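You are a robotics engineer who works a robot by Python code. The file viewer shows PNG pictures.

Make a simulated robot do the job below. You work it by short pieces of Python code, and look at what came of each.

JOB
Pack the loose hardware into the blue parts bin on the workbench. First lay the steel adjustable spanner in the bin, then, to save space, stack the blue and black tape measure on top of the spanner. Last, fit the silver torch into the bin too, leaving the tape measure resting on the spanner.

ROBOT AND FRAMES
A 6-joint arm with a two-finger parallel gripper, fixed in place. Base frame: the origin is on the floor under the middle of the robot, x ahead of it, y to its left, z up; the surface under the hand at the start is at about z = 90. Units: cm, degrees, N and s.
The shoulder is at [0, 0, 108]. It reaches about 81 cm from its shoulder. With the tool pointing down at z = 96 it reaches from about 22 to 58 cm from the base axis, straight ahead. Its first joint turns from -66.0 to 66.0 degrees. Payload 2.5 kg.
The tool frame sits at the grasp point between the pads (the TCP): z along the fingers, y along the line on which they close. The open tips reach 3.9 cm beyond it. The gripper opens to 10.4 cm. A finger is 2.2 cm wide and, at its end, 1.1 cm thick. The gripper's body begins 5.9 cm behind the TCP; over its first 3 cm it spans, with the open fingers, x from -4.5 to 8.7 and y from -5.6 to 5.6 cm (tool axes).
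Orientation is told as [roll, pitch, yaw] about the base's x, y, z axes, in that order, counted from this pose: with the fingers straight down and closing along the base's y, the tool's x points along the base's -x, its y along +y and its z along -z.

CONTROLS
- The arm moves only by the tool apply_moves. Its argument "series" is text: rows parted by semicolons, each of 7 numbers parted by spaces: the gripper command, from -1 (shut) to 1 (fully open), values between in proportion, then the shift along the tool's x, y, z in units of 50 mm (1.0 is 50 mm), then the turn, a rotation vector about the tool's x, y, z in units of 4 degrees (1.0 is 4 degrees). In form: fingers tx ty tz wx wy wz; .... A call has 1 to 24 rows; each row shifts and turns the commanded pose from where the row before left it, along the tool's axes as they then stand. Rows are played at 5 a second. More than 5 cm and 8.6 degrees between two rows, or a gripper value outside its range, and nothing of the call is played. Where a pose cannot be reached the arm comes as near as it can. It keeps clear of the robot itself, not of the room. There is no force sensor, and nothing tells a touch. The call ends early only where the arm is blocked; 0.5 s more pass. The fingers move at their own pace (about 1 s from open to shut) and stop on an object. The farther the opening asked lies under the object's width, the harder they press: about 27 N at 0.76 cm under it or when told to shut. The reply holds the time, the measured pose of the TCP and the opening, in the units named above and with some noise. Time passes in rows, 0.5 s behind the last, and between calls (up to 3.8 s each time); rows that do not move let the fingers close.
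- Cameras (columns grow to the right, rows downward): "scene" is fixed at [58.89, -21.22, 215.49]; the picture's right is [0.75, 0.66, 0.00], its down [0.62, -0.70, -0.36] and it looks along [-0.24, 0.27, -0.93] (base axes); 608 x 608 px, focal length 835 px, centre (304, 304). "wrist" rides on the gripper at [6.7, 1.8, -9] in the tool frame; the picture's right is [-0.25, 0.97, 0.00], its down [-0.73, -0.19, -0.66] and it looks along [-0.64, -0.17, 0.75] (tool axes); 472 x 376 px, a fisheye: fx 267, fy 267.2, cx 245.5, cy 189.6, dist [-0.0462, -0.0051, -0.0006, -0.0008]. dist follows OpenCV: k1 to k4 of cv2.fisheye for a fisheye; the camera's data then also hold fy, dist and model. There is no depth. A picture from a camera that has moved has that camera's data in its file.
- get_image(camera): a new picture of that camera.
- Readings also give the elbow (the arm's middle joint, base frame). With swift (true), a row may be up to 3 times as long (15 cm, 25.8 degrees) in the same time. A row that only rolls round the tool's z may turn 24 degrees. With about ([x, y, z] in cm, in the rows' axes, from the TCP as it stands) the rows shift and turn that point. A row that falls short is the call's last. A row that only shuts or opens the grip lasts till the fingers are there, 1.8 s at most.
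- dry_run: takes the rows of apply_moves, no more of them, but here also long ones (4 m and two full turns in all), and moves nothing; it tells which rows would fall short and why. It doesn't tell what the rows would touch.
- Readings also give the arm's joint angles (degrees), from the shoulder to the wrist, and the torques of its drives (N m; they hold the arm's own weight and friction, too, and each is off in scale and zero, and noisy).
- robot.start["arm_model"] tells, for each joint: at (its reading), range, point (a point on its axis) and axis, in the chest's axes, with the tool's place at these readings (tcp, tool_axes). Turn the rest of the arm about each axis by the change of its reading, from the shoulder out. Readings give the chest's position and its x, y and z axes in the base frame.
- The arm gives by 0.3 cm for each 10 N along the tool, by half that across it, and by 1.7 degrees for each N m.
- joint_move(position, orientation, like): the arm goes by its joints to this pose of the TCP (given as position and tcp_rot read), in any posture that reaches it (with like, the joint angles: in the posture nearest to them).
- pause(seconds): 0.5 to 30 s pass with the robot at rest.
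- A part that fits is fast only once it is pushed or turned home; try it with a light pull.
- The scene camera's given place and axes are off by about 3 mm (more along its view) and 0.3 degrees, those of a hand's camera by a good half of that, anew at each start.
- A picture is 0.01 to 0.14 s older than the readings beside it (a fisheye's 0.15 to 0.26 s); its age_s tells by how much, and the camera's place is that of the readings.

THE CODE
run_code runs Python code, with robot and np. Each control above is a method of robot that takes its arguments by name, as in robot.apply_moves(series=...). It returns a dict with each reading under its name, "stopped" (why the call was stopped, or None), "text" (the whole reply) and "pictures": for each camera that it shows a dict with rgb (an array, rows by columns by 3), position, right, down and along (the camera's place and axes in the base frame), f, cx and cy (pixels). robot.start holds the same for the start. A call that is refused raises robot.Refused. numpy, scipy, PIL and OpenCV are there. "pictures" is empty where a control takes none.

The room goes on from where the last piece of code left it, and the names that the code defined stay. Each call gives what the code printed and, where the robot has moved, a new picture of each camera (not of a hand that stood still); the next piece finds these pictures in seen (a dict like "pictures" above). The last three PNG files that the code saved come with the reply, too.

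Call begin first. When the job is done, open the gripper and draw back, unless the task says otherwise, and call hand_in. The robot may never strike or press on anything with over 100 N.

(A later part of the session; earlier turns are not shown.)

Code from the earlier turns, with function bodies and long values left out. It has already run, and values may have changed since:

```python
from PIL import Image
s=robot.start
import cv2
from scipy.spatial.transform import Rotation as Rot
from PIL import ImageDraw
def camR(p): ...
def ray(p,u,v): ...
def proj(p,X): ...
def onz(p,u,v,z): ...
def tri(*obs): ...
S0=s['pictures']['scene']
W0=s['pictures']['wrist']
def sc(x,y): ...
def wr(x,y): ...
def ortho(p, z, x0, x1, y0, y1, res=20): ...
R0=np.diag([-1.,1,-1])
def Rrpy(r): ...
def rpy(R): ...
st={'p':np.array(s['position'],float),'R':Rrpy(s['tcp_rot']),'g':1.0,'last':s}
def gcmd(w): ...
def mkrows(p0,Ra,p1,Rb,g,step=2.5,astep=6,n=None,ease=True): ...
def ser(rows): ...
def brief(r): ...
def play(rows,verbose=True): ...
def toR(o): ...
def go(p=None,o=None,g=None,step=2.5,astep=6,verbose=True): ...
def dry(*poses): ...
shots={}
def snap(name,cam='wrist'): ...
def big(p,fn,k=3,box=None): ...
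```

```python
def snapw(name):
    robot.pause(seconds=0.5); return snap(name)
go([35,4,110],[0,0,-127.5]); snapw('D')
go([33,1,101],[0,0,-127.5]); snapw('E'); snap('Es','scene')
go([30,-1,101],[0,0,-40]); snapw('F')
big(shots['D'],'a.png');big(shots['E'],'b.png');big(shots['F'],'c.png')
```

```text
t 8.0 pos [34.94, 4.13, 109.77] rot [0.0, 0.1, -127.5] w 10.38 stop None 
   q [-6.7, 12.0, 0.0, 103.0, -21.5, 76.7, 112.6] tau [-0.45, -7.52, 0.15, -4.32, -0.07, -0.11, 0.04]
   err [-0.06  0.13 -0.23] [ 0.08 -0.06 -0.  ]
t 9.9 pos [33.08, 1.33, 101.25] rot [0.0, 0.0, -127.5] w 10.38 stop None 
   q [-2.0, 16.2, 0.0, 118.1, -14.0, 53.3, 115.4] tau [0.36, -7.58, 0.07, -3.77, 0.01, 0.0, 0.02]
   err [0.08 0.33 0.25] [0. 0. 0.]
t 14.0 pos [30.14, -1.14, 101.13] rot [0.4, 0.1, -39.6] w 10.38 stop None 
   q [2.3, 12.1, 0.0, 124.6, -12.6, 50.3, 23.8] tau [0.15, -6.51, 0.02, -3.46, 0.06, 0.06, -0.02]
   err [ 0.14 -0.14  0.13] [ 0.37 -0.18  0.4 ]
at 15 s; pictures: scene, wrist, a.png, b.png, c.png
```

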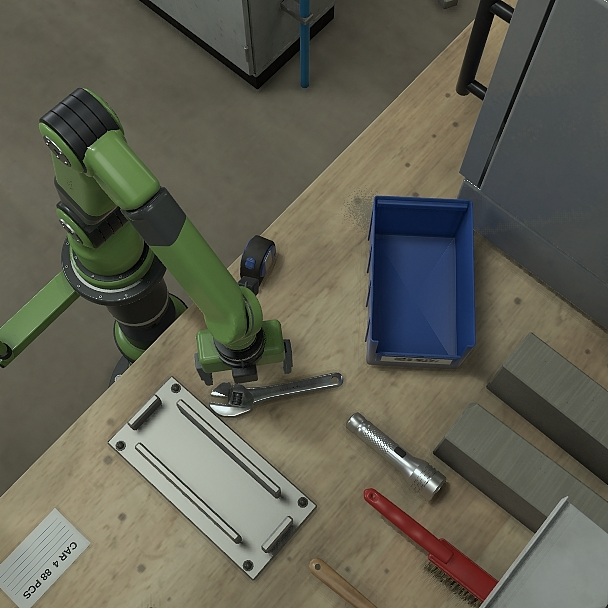

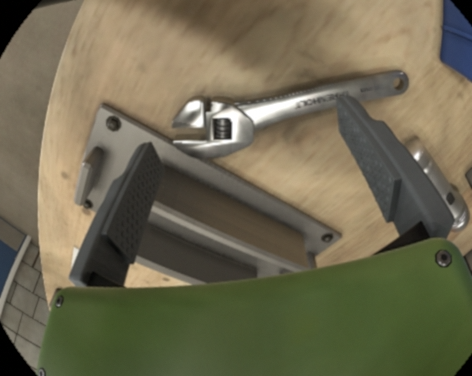

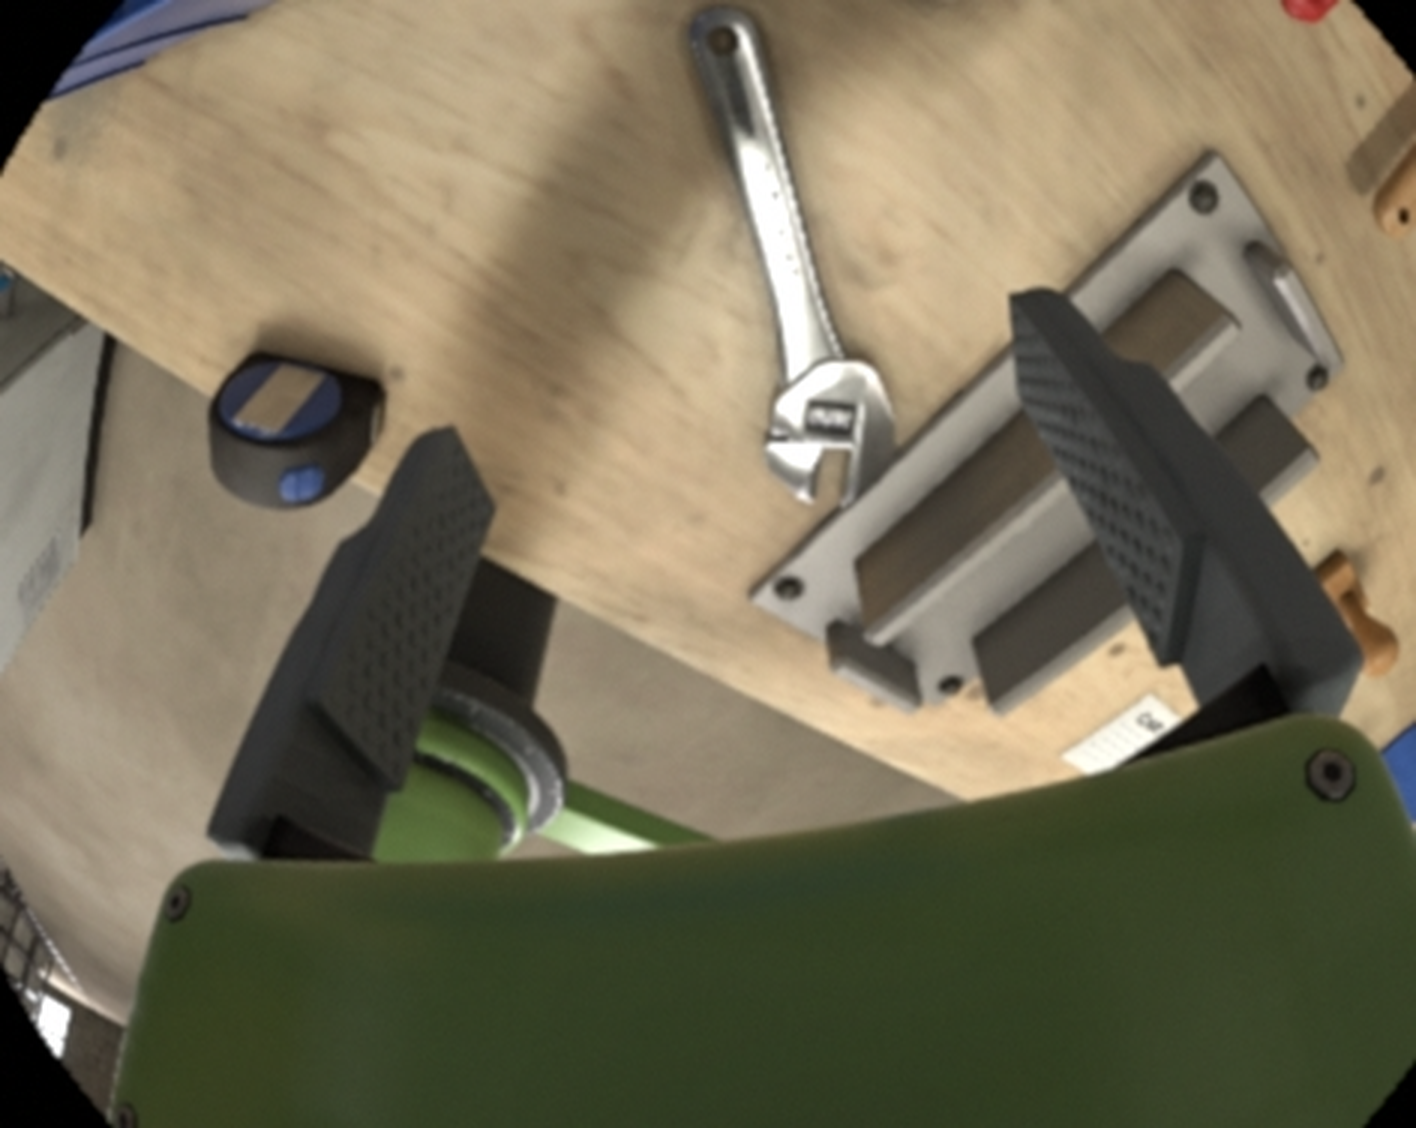

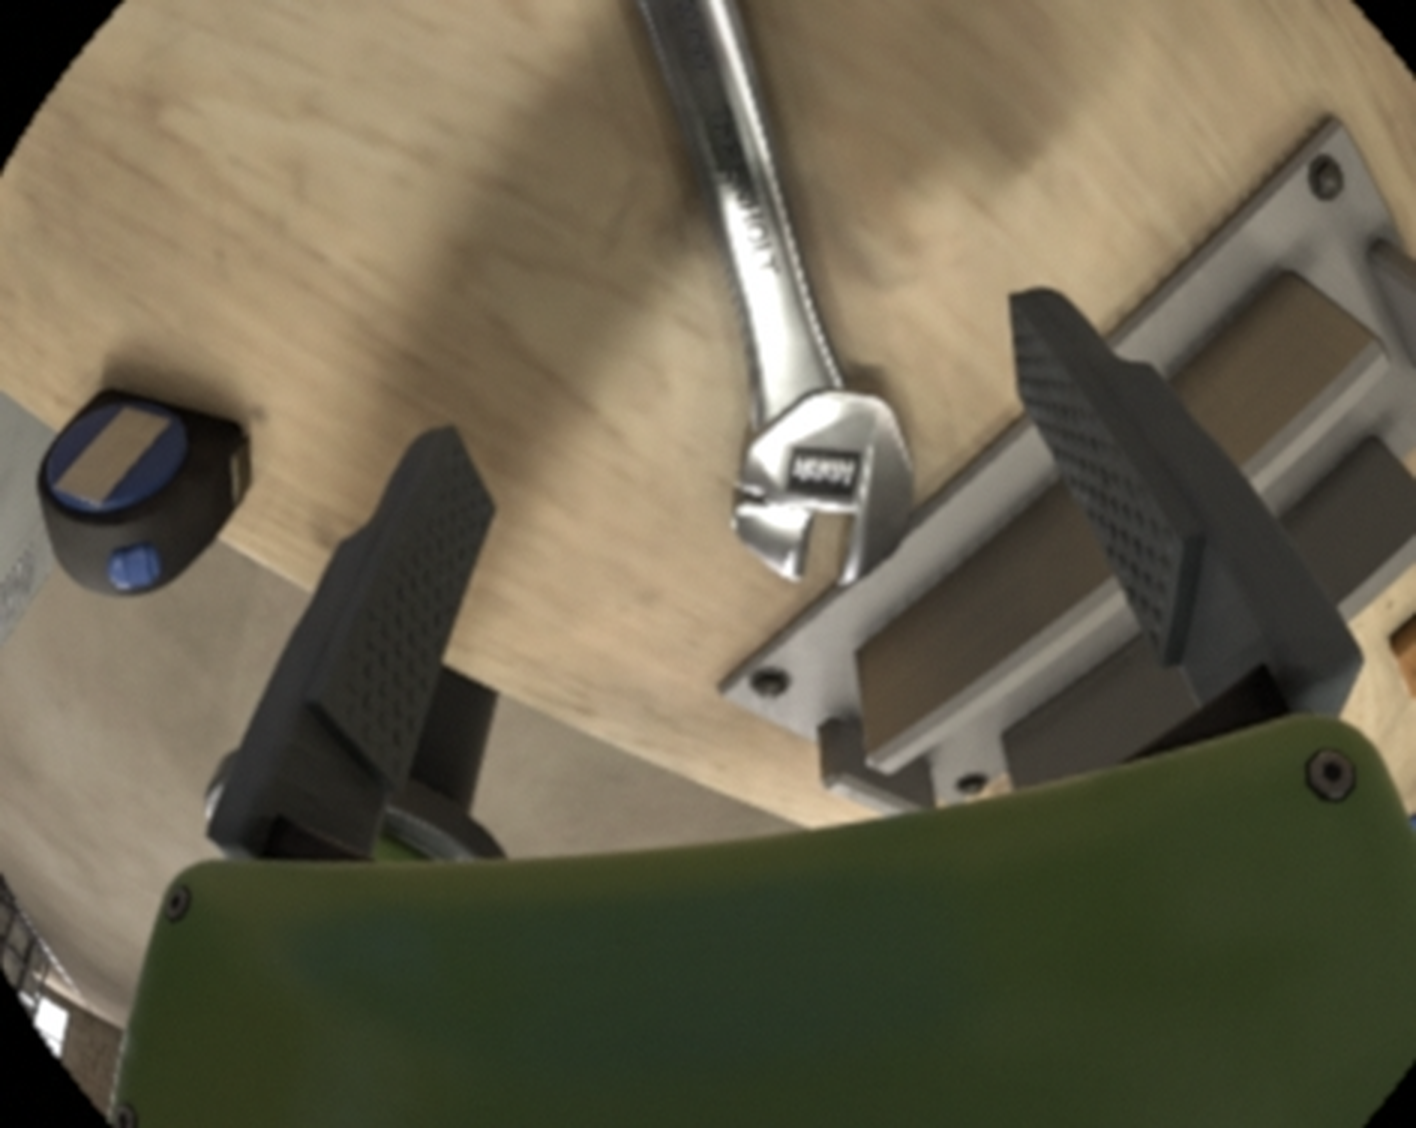

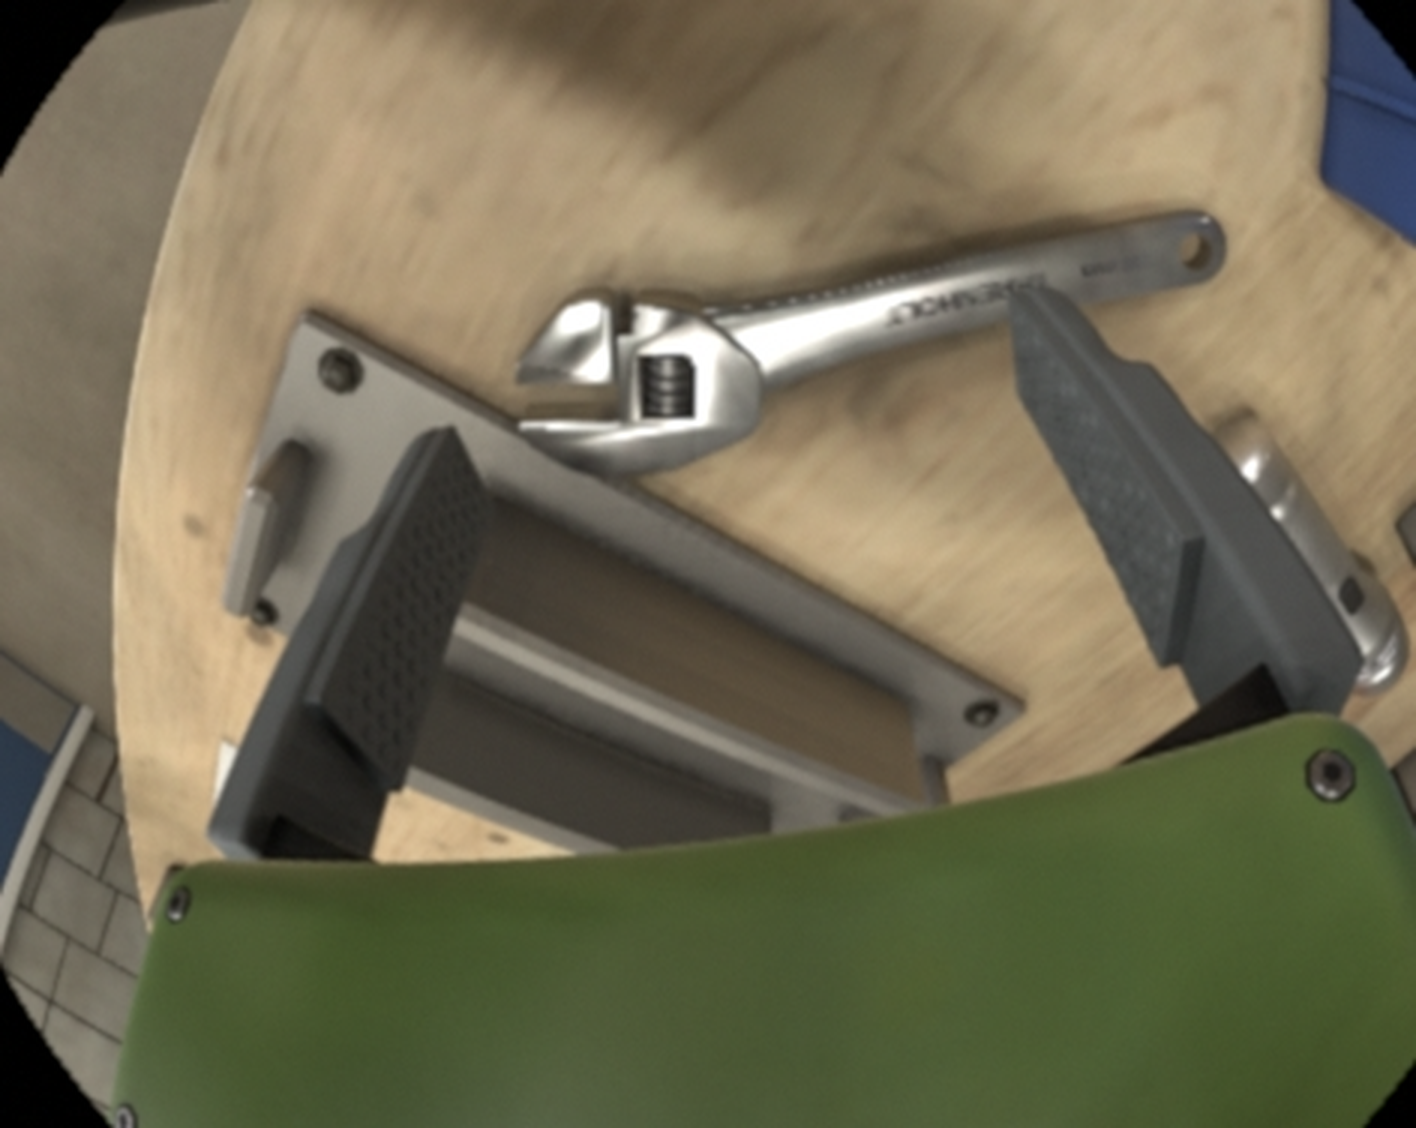

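```python
shots['W0']=W0; shots['S0']=S0
def w3(n,x,y): return (shots[n],(x+.5)/3-.5,(y+.5)/3-.5)
pts={'scrA':dict(W0=(200,148),A=(150,200),C=(675,672),D=(789,587),E=(769,682),F=(340,369)),
'scrB':dict(W0=(367,488),A=(322,529),B=(773,708),C=(1058,703),D=(1203,196),E=(1325,176),F=(982,712)),
'hole':dict(W0=(550,291),A=(488,345),B=(772,484),D=(723,40),F=(1195,248)),
'knot':dict(A=(424,8),B=(462,313),C=(692,353),D=(395,374),E=(256,414)),
'knot2':dict(C=(604,751),F=(194,524),D=(877,703)),
'worm':dict(W0=(299,232),A=(245,283),B=(545,590),C=(828,636),D=(829,418),E=(822,470),F=(666,386)),
'btn':dict(W0=(588,533),A=(535,580),B=(966,626),F=(1351,594)),
'tapebtn':dict(B=(380,331),C=(624,390),D=(301,485),E=(133,567)),
'jawtip':dict(W0=(246,216),A=(194,267),D=(846,503),E=(846,581),F=(521,426)),
'jawtip2':dict(D=(806,498),E=(791,577),F=(519,378)),
}
for n,d in pts.items(): print(n,*tri(*[w3(k,*v) for k,v in d.items()]))
from scipy.ndimage import gaussian_filter
def orth(p,z,x0,x1,y0,y1,res=10):
    xs=np.arange(x1,x0,-1/res); ys=np.arange(y1,y0,-1/res)
    X=np.stack(list(np.meshgrid(xs,ys,indexing='ij'))+[np.full((len(xs),len(ys)),z)],-1)
    uv=proj(p,X).astype(np.float32)
    return cv2.remap(p['rgb'],uv[...,0],uv[...,1],cv2.INTER_CUBIC)
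def hp(a):
    g=np.log(a.astype(float).mean(-1)+5); h=gaussian_filter(g,1.5)-gaussian_filter(g,8); return (h-h.mean())/h.std()
for a,b in [('D','E'),('B','D'),('C','D'),('A','D'),('B','E'),('S0','D'),('S0','B'),('S0','E')]:
    zs=np.arange(89.5,92.6,.1); c=[(hp(orth(shots[a],z,23,32,6,14))*hp(orth(shots[b],z,23,32,6,14))).mean() for z in zs]
    print(a,b,round(zs[np.argmax(c)],2),round(max(c),2))
```

```text
scrA [22.04 -8.99 91.16] [0.39 0.48 0.41 0.13 0.04 0.18]
scrB [47.85 -9.17 91.04] [0.5  0.32 0.07 0.45 0.26 0.11 0.16]
hole [39.48  8.08 90.91] [0.34 0.31 0.1  0.27 0.2 ]
knot [20.57 11.34 90.34] [0.38 0.12 0.32 0.12 0.1 ]
knot2 [ 17.71 -19.4   90.23] [0.2  0.33 0.15]
worm [30.17 -4.26 91.63] [0.55 0.35 0.33 0.31 0.21 0.1  0.19]
btn [54.15  5.25 93.45] [0.26 0.36 0.2  0.07]
tapebtn [18.03 12.27 96.4 ] [0.07 0.2  0.15 0.09]
jawtip [27.72 -7.28 91.86] [0.35 0.46 0.15 0.07 0.25]
jawtip2 [26.86 -5.82 92.13] [0.18 0.09 0.24]
D E 89.6 0.47
B D 90.4 0.68
C D 90.0 0.53
A D 90.7 0.51
B E 90.3 0.62
S0 D 89.5 0.56
S0 B 91.0 0.79
S0 E 89.5 0.41
at 15 s; pictures: none, as the robot has not moved
```

```python
from scipy.optimize import least_squares
# mask of gripper in wrist picture
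gm=np.zeros((376,472),np.uint8)
cv2.fillPoly(gm,[np.array([(0,376),(0,290),(60,280),(105,180),(140,135),(158,138),(172,170),(135,280),(260,275),(370,245),(380,225),(332,135),(330,90),(360,88),(395,120),(460,215),(472,240),(472,376)])],1)
def valid(p,uv):
    h,w=p['rgb'].shape[:2]
    ok=(uv[...,0]>4)&(uv[...,0]<w-5)&(uv[...,1]>4)&(uv[...,1]<h-5)
    if p.get('model')=='fisheye':
        ui=np.clip(uv[...,0],0,w-1).astype(int);vi=np.clip(uv[...,1],0,h-1).astype(int)
        ok&=(gm[vi,ui]==0)&(np.hypot(uv[...,0]-245.5,uv[...,1]-189.6)<250)
    return ok
def woodmask(a):
    a=a.astype(float); r,g,b=a[...,0],a[...,1],a[...,2]
    return (r>g)&(r<1.45*g)&(g>1.12*b)&(r>55)
def matches(names,cams,z,ref='Cs'):
    x0,x1,y0,y1=14,60,-25,42;res=8
    xs=np.arange(x1,x0,-1/res); ys=np.arange(y1,y0,-1/res)
    X=np.stack(list(np.meshgrid(xs,ys,indexing='ij'))+[np.full((len(xs),len(ys)),z)],-1)
    O={};V={}
    for n in names:
        a=orth(cams[n],z,x0,x1,y0,y1,res); g=np.log(a.astype(float).mean(-1)+5)
        O[n]=(gaussian_filter(g,1.2)-gaussian_filter(g,5)).astype(np.float32); V[n]=cv2.erode((valid(cams[n],proj(cams[n],X))&woodmask(a)).astype(np.uint8),np.ones((9,9)))>0
    tracks=[];h=16;m=9
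    for i in range(h+m,len(xs)-h-m,16):
        for j in range(h+m,len(ys)-h-m,16):
            av=[n for n in names if V[n][i-h:i+h+1,j-h:j+h+1].all()]
            if len(av)<2: continue
            rf=av[0]; T=O[rf][i-h:i+h+1,j-h:j+h+1]; tr={rf:proj(cams[rf],X[i,j])}
            for n in av[1:]:
                c=cv2.matchTemplate(O[n][i-h-m:i+h+m+1,j-h-m:j+h+m+1],T,cv2.TM_CCOEFF_NORMED)
                a,b=np.unravel_index(c.argmax(),c.shape)
                if c.max()<0.65 or a in(0,2*m) or b in(0,2*m): continue
                da=.5*(c[a-1,b]-c[a+1,b])/(c[a-1,b]-2*c[a,b]+c[a+1,b]);db=.5*(c[a,b-1]-c[a,b+1])/(c[a,b-1]-2*c[a,b]+c[a,b+1])
                tr[n]=proj(cams[n],X[i,j]+np.array([-(a+da-m)/res,-(b+db-m)/res,0]))
            if len(tr)>1: tracks.append((X[i,j].copy(),tr))
    return tracks
def adj(p,d,e=None):
    q=dict(p);R=camR(p)
    pos=np.array(p['position'])+R.T@d[:3]; R=Rot.from_rotvec(np.radians(d[3:6])).as_matrix()@R
    if e is not None:
        pos=pos+e[:3]; R=R@Rot.from_rotvec(np.radians(e[3:])).as_matrix().T
    q['position']=pos;q['right'],q['down'],q['along']=R
    return q
def bundle(wn,tracks,pts):
    def cams(x):
        c={n:adj(shots[n],x[:6],x[13+6*i:19+6*i]) for i,n in enumerate(wn)}; c['Cs']=adj(shots['Cs'],x[6:12]); return c
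    names=wn+['Cs']
    def rays_cam(p,uv): 
        return np.array([camR(p)@ray(p,*u)[1] for u in uv])
    idx={n:[k for k,(X,t) in enumerate(tracks) if n in t] for n in names}
    rc={n:rays_cam(shots[n],[tracks[k][1][n] for k in idx[n]]) if idx[n] else np.zeros((0,3)) for n in names}
    def f(x):
        c=cams(x);z=x[12];P={};acc=np.zeros((len(tracks),3));cnt=np.zeros(len(tracks))
        for n in names:
            d=rc[n]@camR(c[n]);o=c[n]['position'];P[n]=o+d*((z-o[2])/d[:,2])[:,None];acc[idx[n]]+=P[n];cnt[idx[n]]+=1
        M=acc/cnt[:,None];r=[]
        for n in names: r.append(((P[n]-M[idx[n]])[:,:2]/0.12).ravel())
        for nm,dd in pts.items():
            ob=[(c[k],)+w3(k,*v)[1:] for k,v in dd.items() if k in c]
            X,_=tri(*ob)
            for p,u,v in ob: r.append((proj(p,X)-[u,v])/0.7)
        r.append(x[:6]/np.array([.18,.18,.25,.18,.18,.18]));r.append(x[6:12]/np.array([.3,.3,.5,.3,.3,.3]))
        r.append(x[13:]/np.tile([.08,.08,.08,.15,.15,.15],len(wn)))
        return np.concatenate(r)
    x0=np.zeros(13+6*len(wn));x0[12]=90.3
    sol=least_squares(f,x0,loss='soft_l1')
    return sol.x,cams(sol.x),sol
wn=['B','D','A','W0','C','E','F']
cams=dict(shots);z=90.4
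for it in range(2):
    tr=matches(wn+['Cs'],cams,z); x,cams,sol=bundle(wn,tr,pts); z=x[12]
    print(len(tr),'wrist',x[:6],'scene',x[6:12],'z',z,'rms',np.sqrt(np.mean(sol.fun**2)));print(x[13:].reshape(-1,6))
for n,d in pts.items(): print(n,*tri(*[(cams[k],)+w3(k,*v)[1:] for k,v in d.items()]))
```

```text
137 wrist [ 0.17 -0.02 -0.09 -0.2  -0.1   0.08] scene [-0.03  0.05  0.16  0.2  -0.07  0.01] z 90.12210400841195 rms 0.3388179811553914
[[ 0.    0.01  0.01 -0.15  0.04  0.1 ]
 [-0.03 -0.05 -0.02 -0.07 -0.06  0.01]
 [ 0.02 -0.11  0.07 -0.46 -0.01  0.05]
 [-0.04  0.05 -0.01  0.11  0.12 -0.06]
 [ 0.06  0.01  0.02  0.06 -0.13  0.2 ]
 [ 0.    0.04 -0.02  0.06 -0.   -0.07]
 [-0.01  0.01 -0.03  0.03 -0.   -0.07]]
143 wrist [ 0.19 -0.01 -0.11 -0.2  -0.05  0.12] scene [ 0.01  0.06  0.26  0.19 -0.05  0.01] z 90.14649987911376 rms 0.38066178499636
[[ 0.02  0.02  0.02 -0.14  0.07  0.11]
 [-0.03 -0.07 -0.02 -0.06 -0.05 -0.01]
 [ 0.01 -0.12  0.05 -0.42 -0.02  0.05]
 [-0.04  0.05 -0.01  0.13  0.14 -0.05]
 [ 0.05  0.01  0.03  0.06 -0.14  0.24]
 [-0.    0.05 -0.02  0.06  0.01 -0.06]
 [-0.01  0.01 -0.03  0.03 -0.   -0.08]]
scrA [22.11 -9.1  90.98] [0.06 0.02 0.06 0.04 0.02 0.03]
scrB [48.06 -9.1  90.96] [0.06 0.15 0.03 0.01 0.05 0.03 0.03]
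hole [39.53  8.15 90.83] [0.05 0.1  0.06 0.07 0.05]
knot [20.68 11.29 90.23] [0.04 0.07 0.04 0.02 0.03]
knot2 [ 18.05 -19.28  90.19] [0.12 0.04 0.12]
worm [30.31 -4.28 91.5 ] [0.12 0.09 0.26 0.12 0.04 0.08 0.07]
btn [54.01  5.5  93.56] [0.04 0.05 0.04 0.06]
tapebtn [18.2  12.26 96.32] [0.04 0.04 0.02 0.01]
jawtip [27.71 -7.57 91.46] [0.1  0.03 0.08 0.05 0.01]
jawtip2 [26.94 -5.99 91.78] [0.04 0.03 0.07]
at 15 s; pictures: none, as the robot has not moved
```

```python
DW=x[:6].copy();DS=x[6:12].copy();ZT=90.15
def cal(p): return adj(p,DW if p.get('model')=='fisheye' else DS)
a=ortho(cams['F'],91.3,24,43,-10,12,40);b=ortho(cams['D'],91.3,24,43,-10,12,40)
im=Image.new('RGB',(a.width*2,a.height));im.paste(a,(0,0));im.paste(b,(a.width,0));im.save('a.png')
big(shots['Cs'],'b.png',7,(350,185,490,380))
big(shots['Es'],'c.png',7,(170,290,320,440))
```

```text
at 15 s; pictures: a.png, b.png, c.png
```

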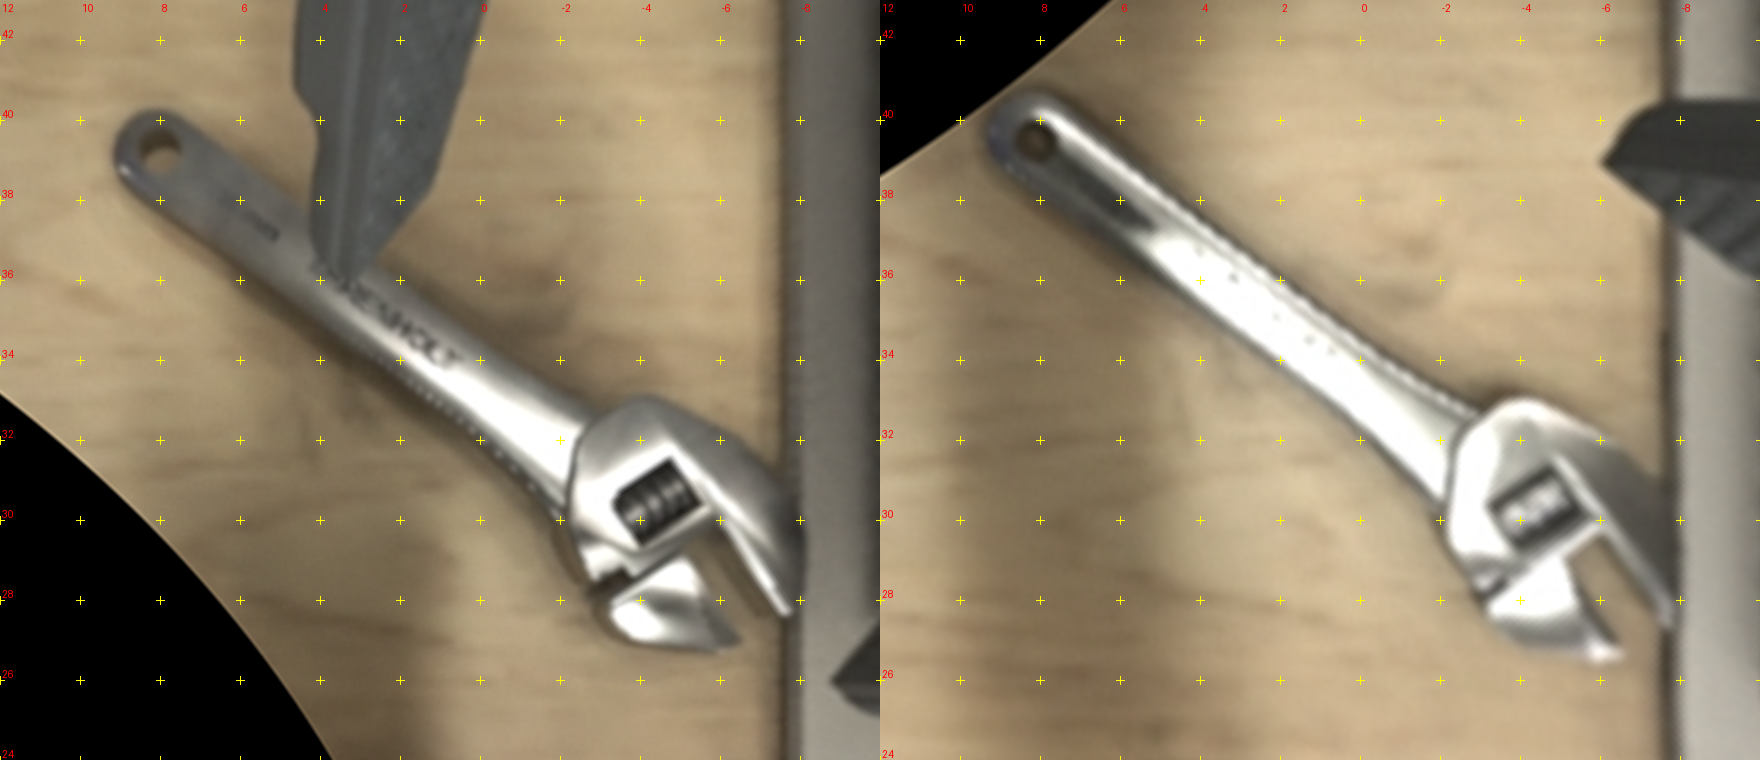

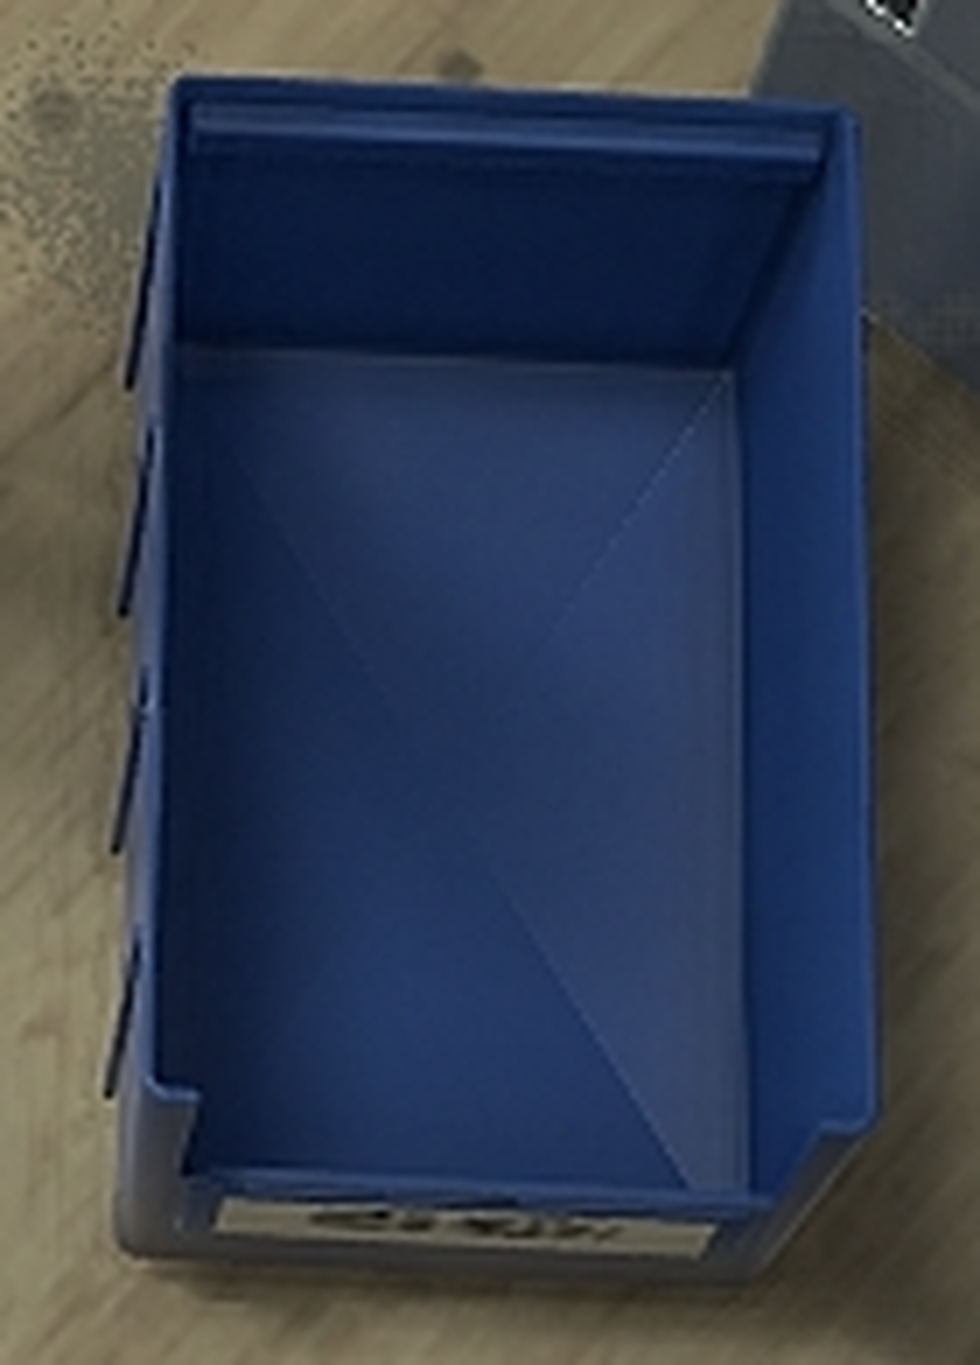

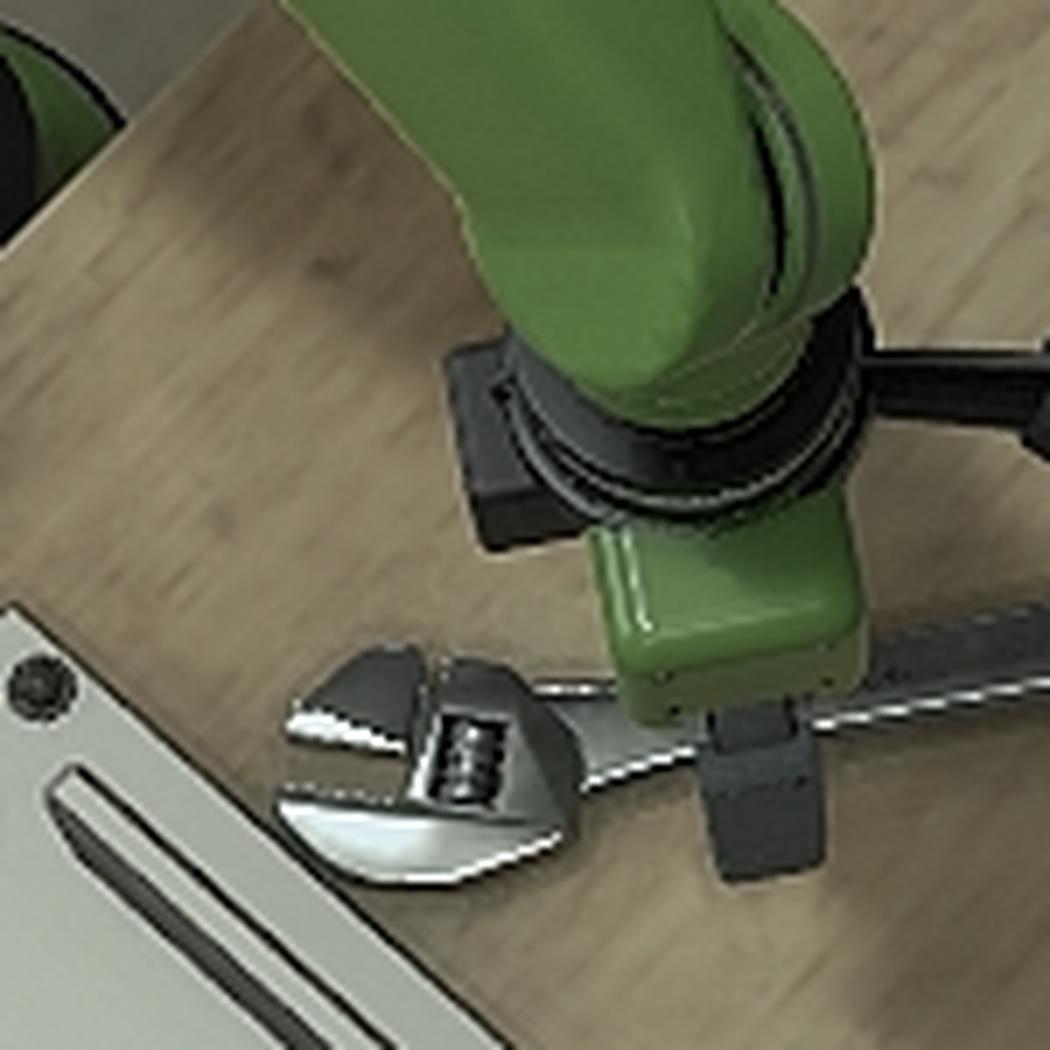

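```python
def cs(x,y): return (cams['Cs'],350+(x+.5)/7-.5,185+(y+.5)/7-.5)
def wc(n,x,y): return (cams[n],(x+.5)/3-.5,(y+.5)/3-.5)
B={}
for n,ob in {'top BL':[cs(175,76),wc('A',919,5)],
 'top BR':[cs(857,110),wc('A',1186,273),wc('W0',1228,230)],
 'top FR':[cs(876,1122),wc('A',803,623),wc('W0',874,562)],
 'top FL':[cs(148,1092),wc('A',539,470),wc('W0',619,402),wc('B',872,573)],
 'floor BR':[cs(733,372),wc('A',1061,197),wc('W0',1103,163)],
 'floor FR':[wc('A',798,470),wc('W0',848,421),wc('C',1319,303)],
 'lip L':[cs(185,1172),wc('A',582,414),wc('W0',655,360),wc('B',881,490)],
 'lip R':[cs(772,1203),wc('A',790,540),wc('W0',850,485),wc('C',1383,371)],
 'return L':[cs(196,1097),wc('A',556,482),wc('W0',637,414),wc('B',893,570)],
 }.items():
    B[n],e=tri(*ob);print(n,B[n],e)
for z in (90.4,90.8):
    print(z,'floor BL',onz(*cs(178,345),z),'BR',onz(*cs(733,372),z),'R',onz(*cs(748,1190),z),'outer FL',onz(*cs(115,1252),90.2))
u=(B['top FR']-B['top BR']+B['top FL']-B['top BL'])[:2];u/=np.linalg.norm(u);print(np.degrees(np.arctan2(u[1],u[0])))
BC=(B['top FR']+B['top BR']+B['top FL']+B['top BL'])[:2]/4;v=np.array([-u[1],u[0]]);print(BC)
U=np.r_[u,0];Vv=np.r_[v,0]
def tob(X): X=np.asarray(X);return np.array([(X[:2]-BC)@u,(X[:2]-BC)@v,X[2]])
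def frb(a,b,z): return np.r_[BC+a*u+b*v,z]
for n in B: print(n,tob(B[n]))
print(tob(onz(*cs(178,345),90.5)),tob(onz(*cs(733,372),90.5)),tob(onz(*cs(748,1190),90.5)),tob(onz(*cs(115,1252),90.2)))
print('ledge',tob(onz(*cs(195,140),101.8)),tob(onz(*cs(820,160),101.8)))
```

```text
top BL [ 27.13  31.17 102.71] [0.06 0.06]
top BR [ 38.6   40.47 102.17] [0.08 0.17 0.19]
top FR [ 52.81  22.05 102.5 ] [0.24 0.22 0.07]
top FL [ 41.49  13.1  102.44] [0.08 0.12 0.12 0.08]
floor BR [38.5  39.31 90.64] [0.08 0.12 0.05]
floor FR [51.69 22.29 91.22] [0.14 0.08 0.07]
lip L [42.34 13.86 97.  ] [0.02 0.12 0.2  0.07]
lip R [52.05 21.56 97.08] [0.06 0.14 0.02 0.15]
return L [ 42.25  13.62 102.46] [0.03 0.07 0.11 0.12]
90.4 floor BL [28.23 31.41 90.4 ] BR [38.47 39.52 90.4 ] R [51.09 23.8  90.4 ] outer FL [41.39 13.39 90.2 ]
90.8 floor BL [28.33 31.24 90.8 ] BR [38.54 39.32 90.8 ] R [51.11 23.65 90.8 ] outer FL [41.39 13.39 90.2 ]
-51.92686553975632
[40.01 26.7 ]
top BL [-11.46  -7.38 102.71]
top BR [-11.71   7.38 102.17]
top FR [ 11.55   7.22 102.5 ]
top FL [ 11.62  -7.22 102.44]
floor BR [-10.86   6.59  90.64]
floor FR [10.67  6.48 91.22]
lip L [11.54 -6.09 97.  ]
lip R [11.47  6.31 97.08]
return L [ 11.67  -6.3  102.46]
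[-10.92  -6.38  90.5 ] [-10.99   6.68  90.5 ] [ 9.15  6.91 90.5 ] [11.33 -7.12 90.2 ]
ledge [-10.41  -6.9  101.8 ] [-10.72   6.65 101.8 ]
at 15 s; pictures: none, as the robot has not moved
```

```python
def tcp_now():
    r=st['last'];return np.array(r['position'],float),Rrpy(r['tcp_rot'])
def overlay(p,fn,segs,k=3,box=None):
    im=Image.fromarray(p['rgb']);ox,oy=0,0
    if box: im=im.crop(box);ox,oy=box[:2]
    im=im.resize((im.width*k,im.height*k),Image.LANCZOS);d=ImageDraw.Draw(im)
    for P,col in segs:
        P=np.array(P,float)
        if len(P)==1:
            q=(proj(p,P[0])-[ox,oy]+.5)*k; d.ellipse([q[0]-3,q[1]-3,q[0]+3,q[1]+3],outline=col);continue
        Q=np.concatenate([np.linspace(a,b,12) for a,b in zip(P[:-1],P[1:])])
        d.line([tuple(t) for t in (proj(p,Q)-[ox,oy]+.5)*k],fill=col)
    im.save(fn)
def fingers(p0,R,w):
    out=[]
    for sg in(-1,1):
        L=np.array([[-1.1,sg*w/2,-2],[-1.1,sg*w/2,3.9],[1.1,sg*w/2,3.9],[1.1,sg*w/2,-2]]);out.append((p0+L@R.T,'red'))
    return out
G=np.array([32.98,-0.31]);YS=-127.75
go([32,0,102],[0,0,-85]);go([*G,98],[0,0,YS],g=gcmd(5.0)); r=robot.pause(seconds=1.0);st['last']=r;brief(r)
p=cal(snap('G'));P0,Rn=tcp_now()
foot=[(np.array([[*G,91]])+np.array([[-1.1,sg*1.15,0],[1.1,sg*1.15,0]])@Rrpy([0,0,YS]).T,'cyan') for sg in(-1,1)]
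overlay(p,'a.png',fingers(P0,Rn,r['grip_width'])+foot)
# body corners in tool frame
for uv in[(1340,716),(195,862),(700,848)]:
    o,d=ray(p,uv[0]/3,uv[1]/3);o=Rn.T@(o-P0);d=Rn.T@d;print(o+d*(-5.9-o[2])/d[2])
```

```text
t 16.6 pos [32.13, -0.06, 101.9] rot [0.2, 0.2, -85.2] w 10.38 stop None 
   q [0.1, 13.9, 0.0, 119.5, -14.1, 54.1, 70.4] tau [0.02, -6.7, 0.12, -3.52, 0.1, -0.09, -0.02]
   err [ 0.13 -0.06 -0.1 ] [ 0.22 -0.18 -0.2 ]
t 18.8 pos [33.04, -0.42, 97.92] rot [-0.1, 0.2, -127.7] w 4.97 stop None 
   q [0.8, 20.0, 0.0, 120.9, -11.6, 45.5, 115.0] tau [0.24, -7.15, 0.15, -3.82, 0.01, -0.02, -0.04]
   err [ 0.06 -0.11 -0.08] [ 0.22 -0.04  0.05]
t 19.8 pos [33.07, -0.43, 97.94] rot [0.0, 0.3, -127.6] w 4.97 stop None 
   q [0.8, 20.0, 0.0, 120.8, -11.6, 45.5, 114.9] tau [-0.05, -7.67, 0.14, -3.54, 0.03, -0.07, -0.02]
[ 0.97  6.21 -5.9 ]
[ 1.13 -6.35 -5.9 ]
[ 1.18  0.26 -5.9 ]
at 20 s; pictures: scene, wrist, a.png
```

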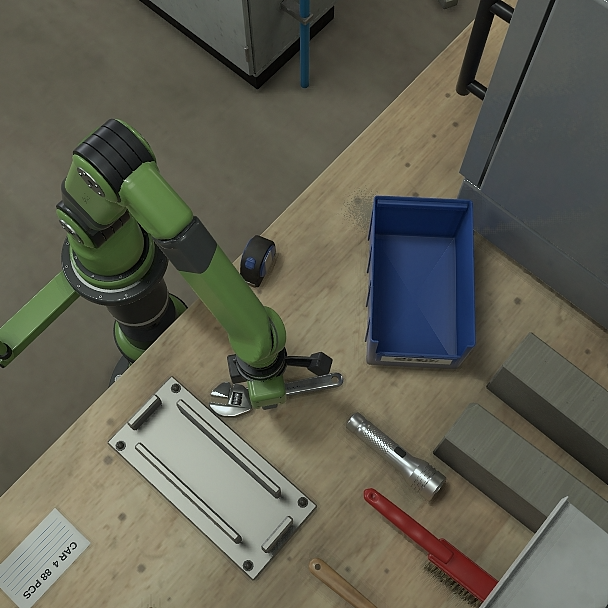

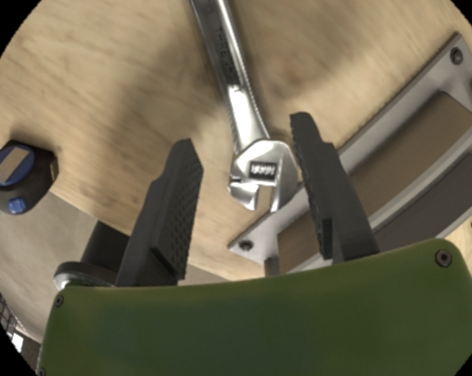

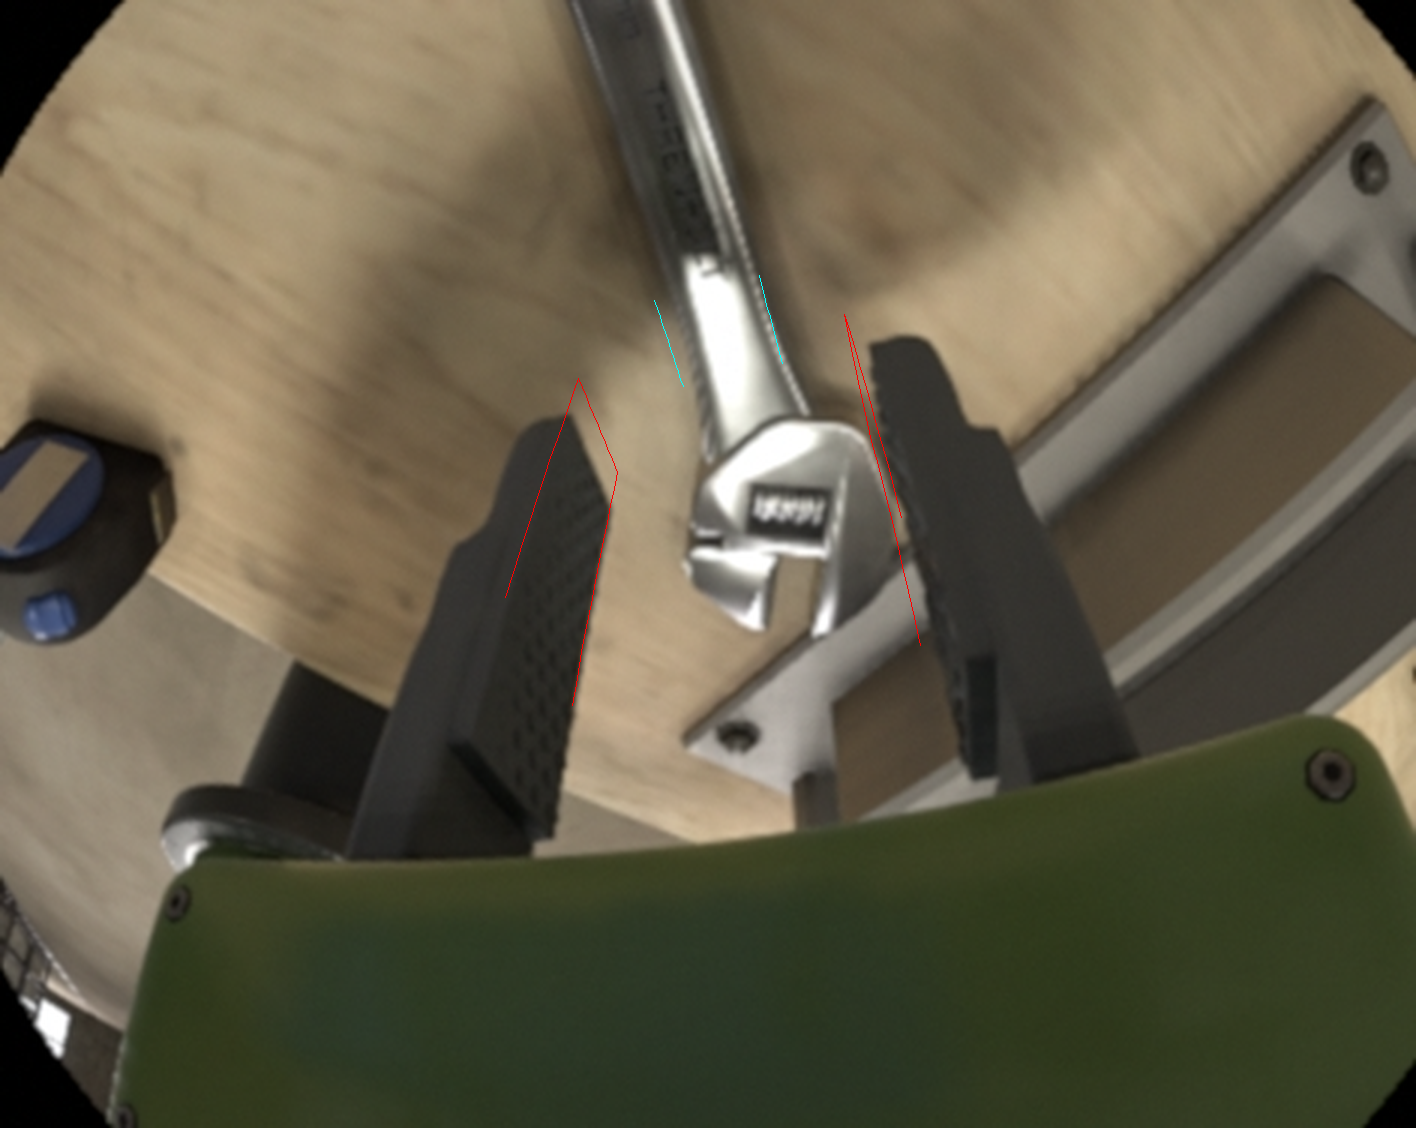

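```python
def tray(u,v):
    o,d=ray(p,(u+.5)/3-.5,(v+.5)/3-.5);return Rn.T@(o-P0),Rn.T@d
def tri2(obs):
    A=np.zeros((3,3));b=np.zeros(3)
    for (u,v),sh in obs:
        o,d=tray(u,v);o=o-np.array([0,sh,0]);M=np.eye(3)-np.outer(d,d);A+=M;b+=M@o
    return np.linalg.solve(A,b)
print('cam',tray(700,500)[0])
print('near',tri2([((452,428),-5.19),((570,415),-2.485),((1010,296),5.19),((871,345),2.485)]))
print('near L',tri2([((452,428),-5.19),((570,415),-2.485)]),'near R',tri2([((1010,296),5.19),((871,345),2.485)]))
print('far',tri2([((494,508),-5.19),((610,505),-2.485),((1018,390),5.19)]))
print('pad base near',tri2([((320,703),-5.19),((466,738),-2.485),((1184,541),5.19),((968,657),2.485)]))
print('pad base far',tri2([((402,790),-5.19),((552,836),-2.485),((1163,664),5.19),((972,778),2.485)]))
print('step L',tri2([((340,541),-5.19),((453,548),-2.485)]),'step R',tri2([((1150,364),5.19),((997,430),2.485)]))
print(p['position'],shots['G']['position'],P0)
ortho(p,91.1,26,40,-8,7,60).save('a.png')
```

```text
cam [ 6.84  2.05 -9.16]
near [1.09 0.18 2.93]
near L [ 0.38 -0.56  4.42] near R [0.77 0.32 3.63]
far [-0.86  0.13  3.07]
pad base near [ 1.18  0.19 -3.88]
pad base far [-0.85  0.22 -3.88]
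step L [ 0.26 -2.2   1.17] step R [0.77 1.66 0.38]
[ 38.84   3.69 107.14] [ 38.66   3.8  107.06] [33.07 -0.43 97.94]
at 20 s; pictures: a.png
```

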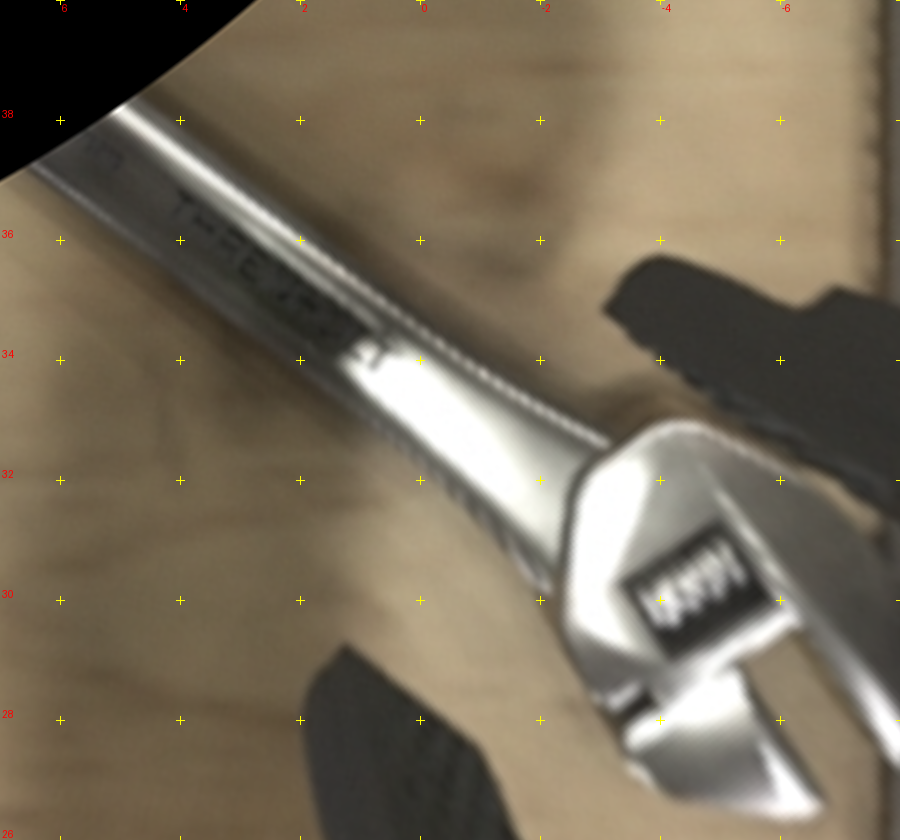

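```python
G=np.array([32.93,-0.25])
go([*G,95.2],g=gcmd(4.4),step=1.0)
for z in (94.7,94.3):
    go([*G,z],step=0.5)
p=cal(snapw('H'));big(p,'a.png')
```

```text
t 21.0 pos [32.94, -0.32, 95.17] rot [-0.1, 0.3, -127.6] w 4.36 stop None 
   q [0.5, 23.8, 0.0, 122.8, -9.7, 38.8, 117.0] tau [0.02, -7.62, 0.28, -3.38, 0.04, 0.01, -0.03]
   err [ 0.01 -0.07 -0.03] [ 0.3  -0.1   0.15]
t 21.6 pos [33.0, -0.28, 94.65] rot [0.0, 0.3, -127.6] w 4.36 stop None 
   q [0.5, 24.5, 0.0, 123.0, -9.4, 37.6, 117.3] tau [0.21, -7.68, 0.03, -2.87, 0.09, -0.05, 0.0]
   err [ 0.07 -0.03 -0.05] [ 0.24 -0.18  0.15]
t 22.1 pos [33.03, -0.29, 94.4] rot [-0.1, 0.2, -127.6] w 4.36 stop None 
   q [0.5, 25.2, 0.0, 123.2, -9.1, 36.7, 117.5] tau [0.15, -7.93, -0.08, -2.75, 0.07, -0.1, 0.04]
   err [ 0.1  -0.04  0.1 ] [ 0.22 -0.04  0.15]
at 23 s; pictures: scene, wrist, a.png
```

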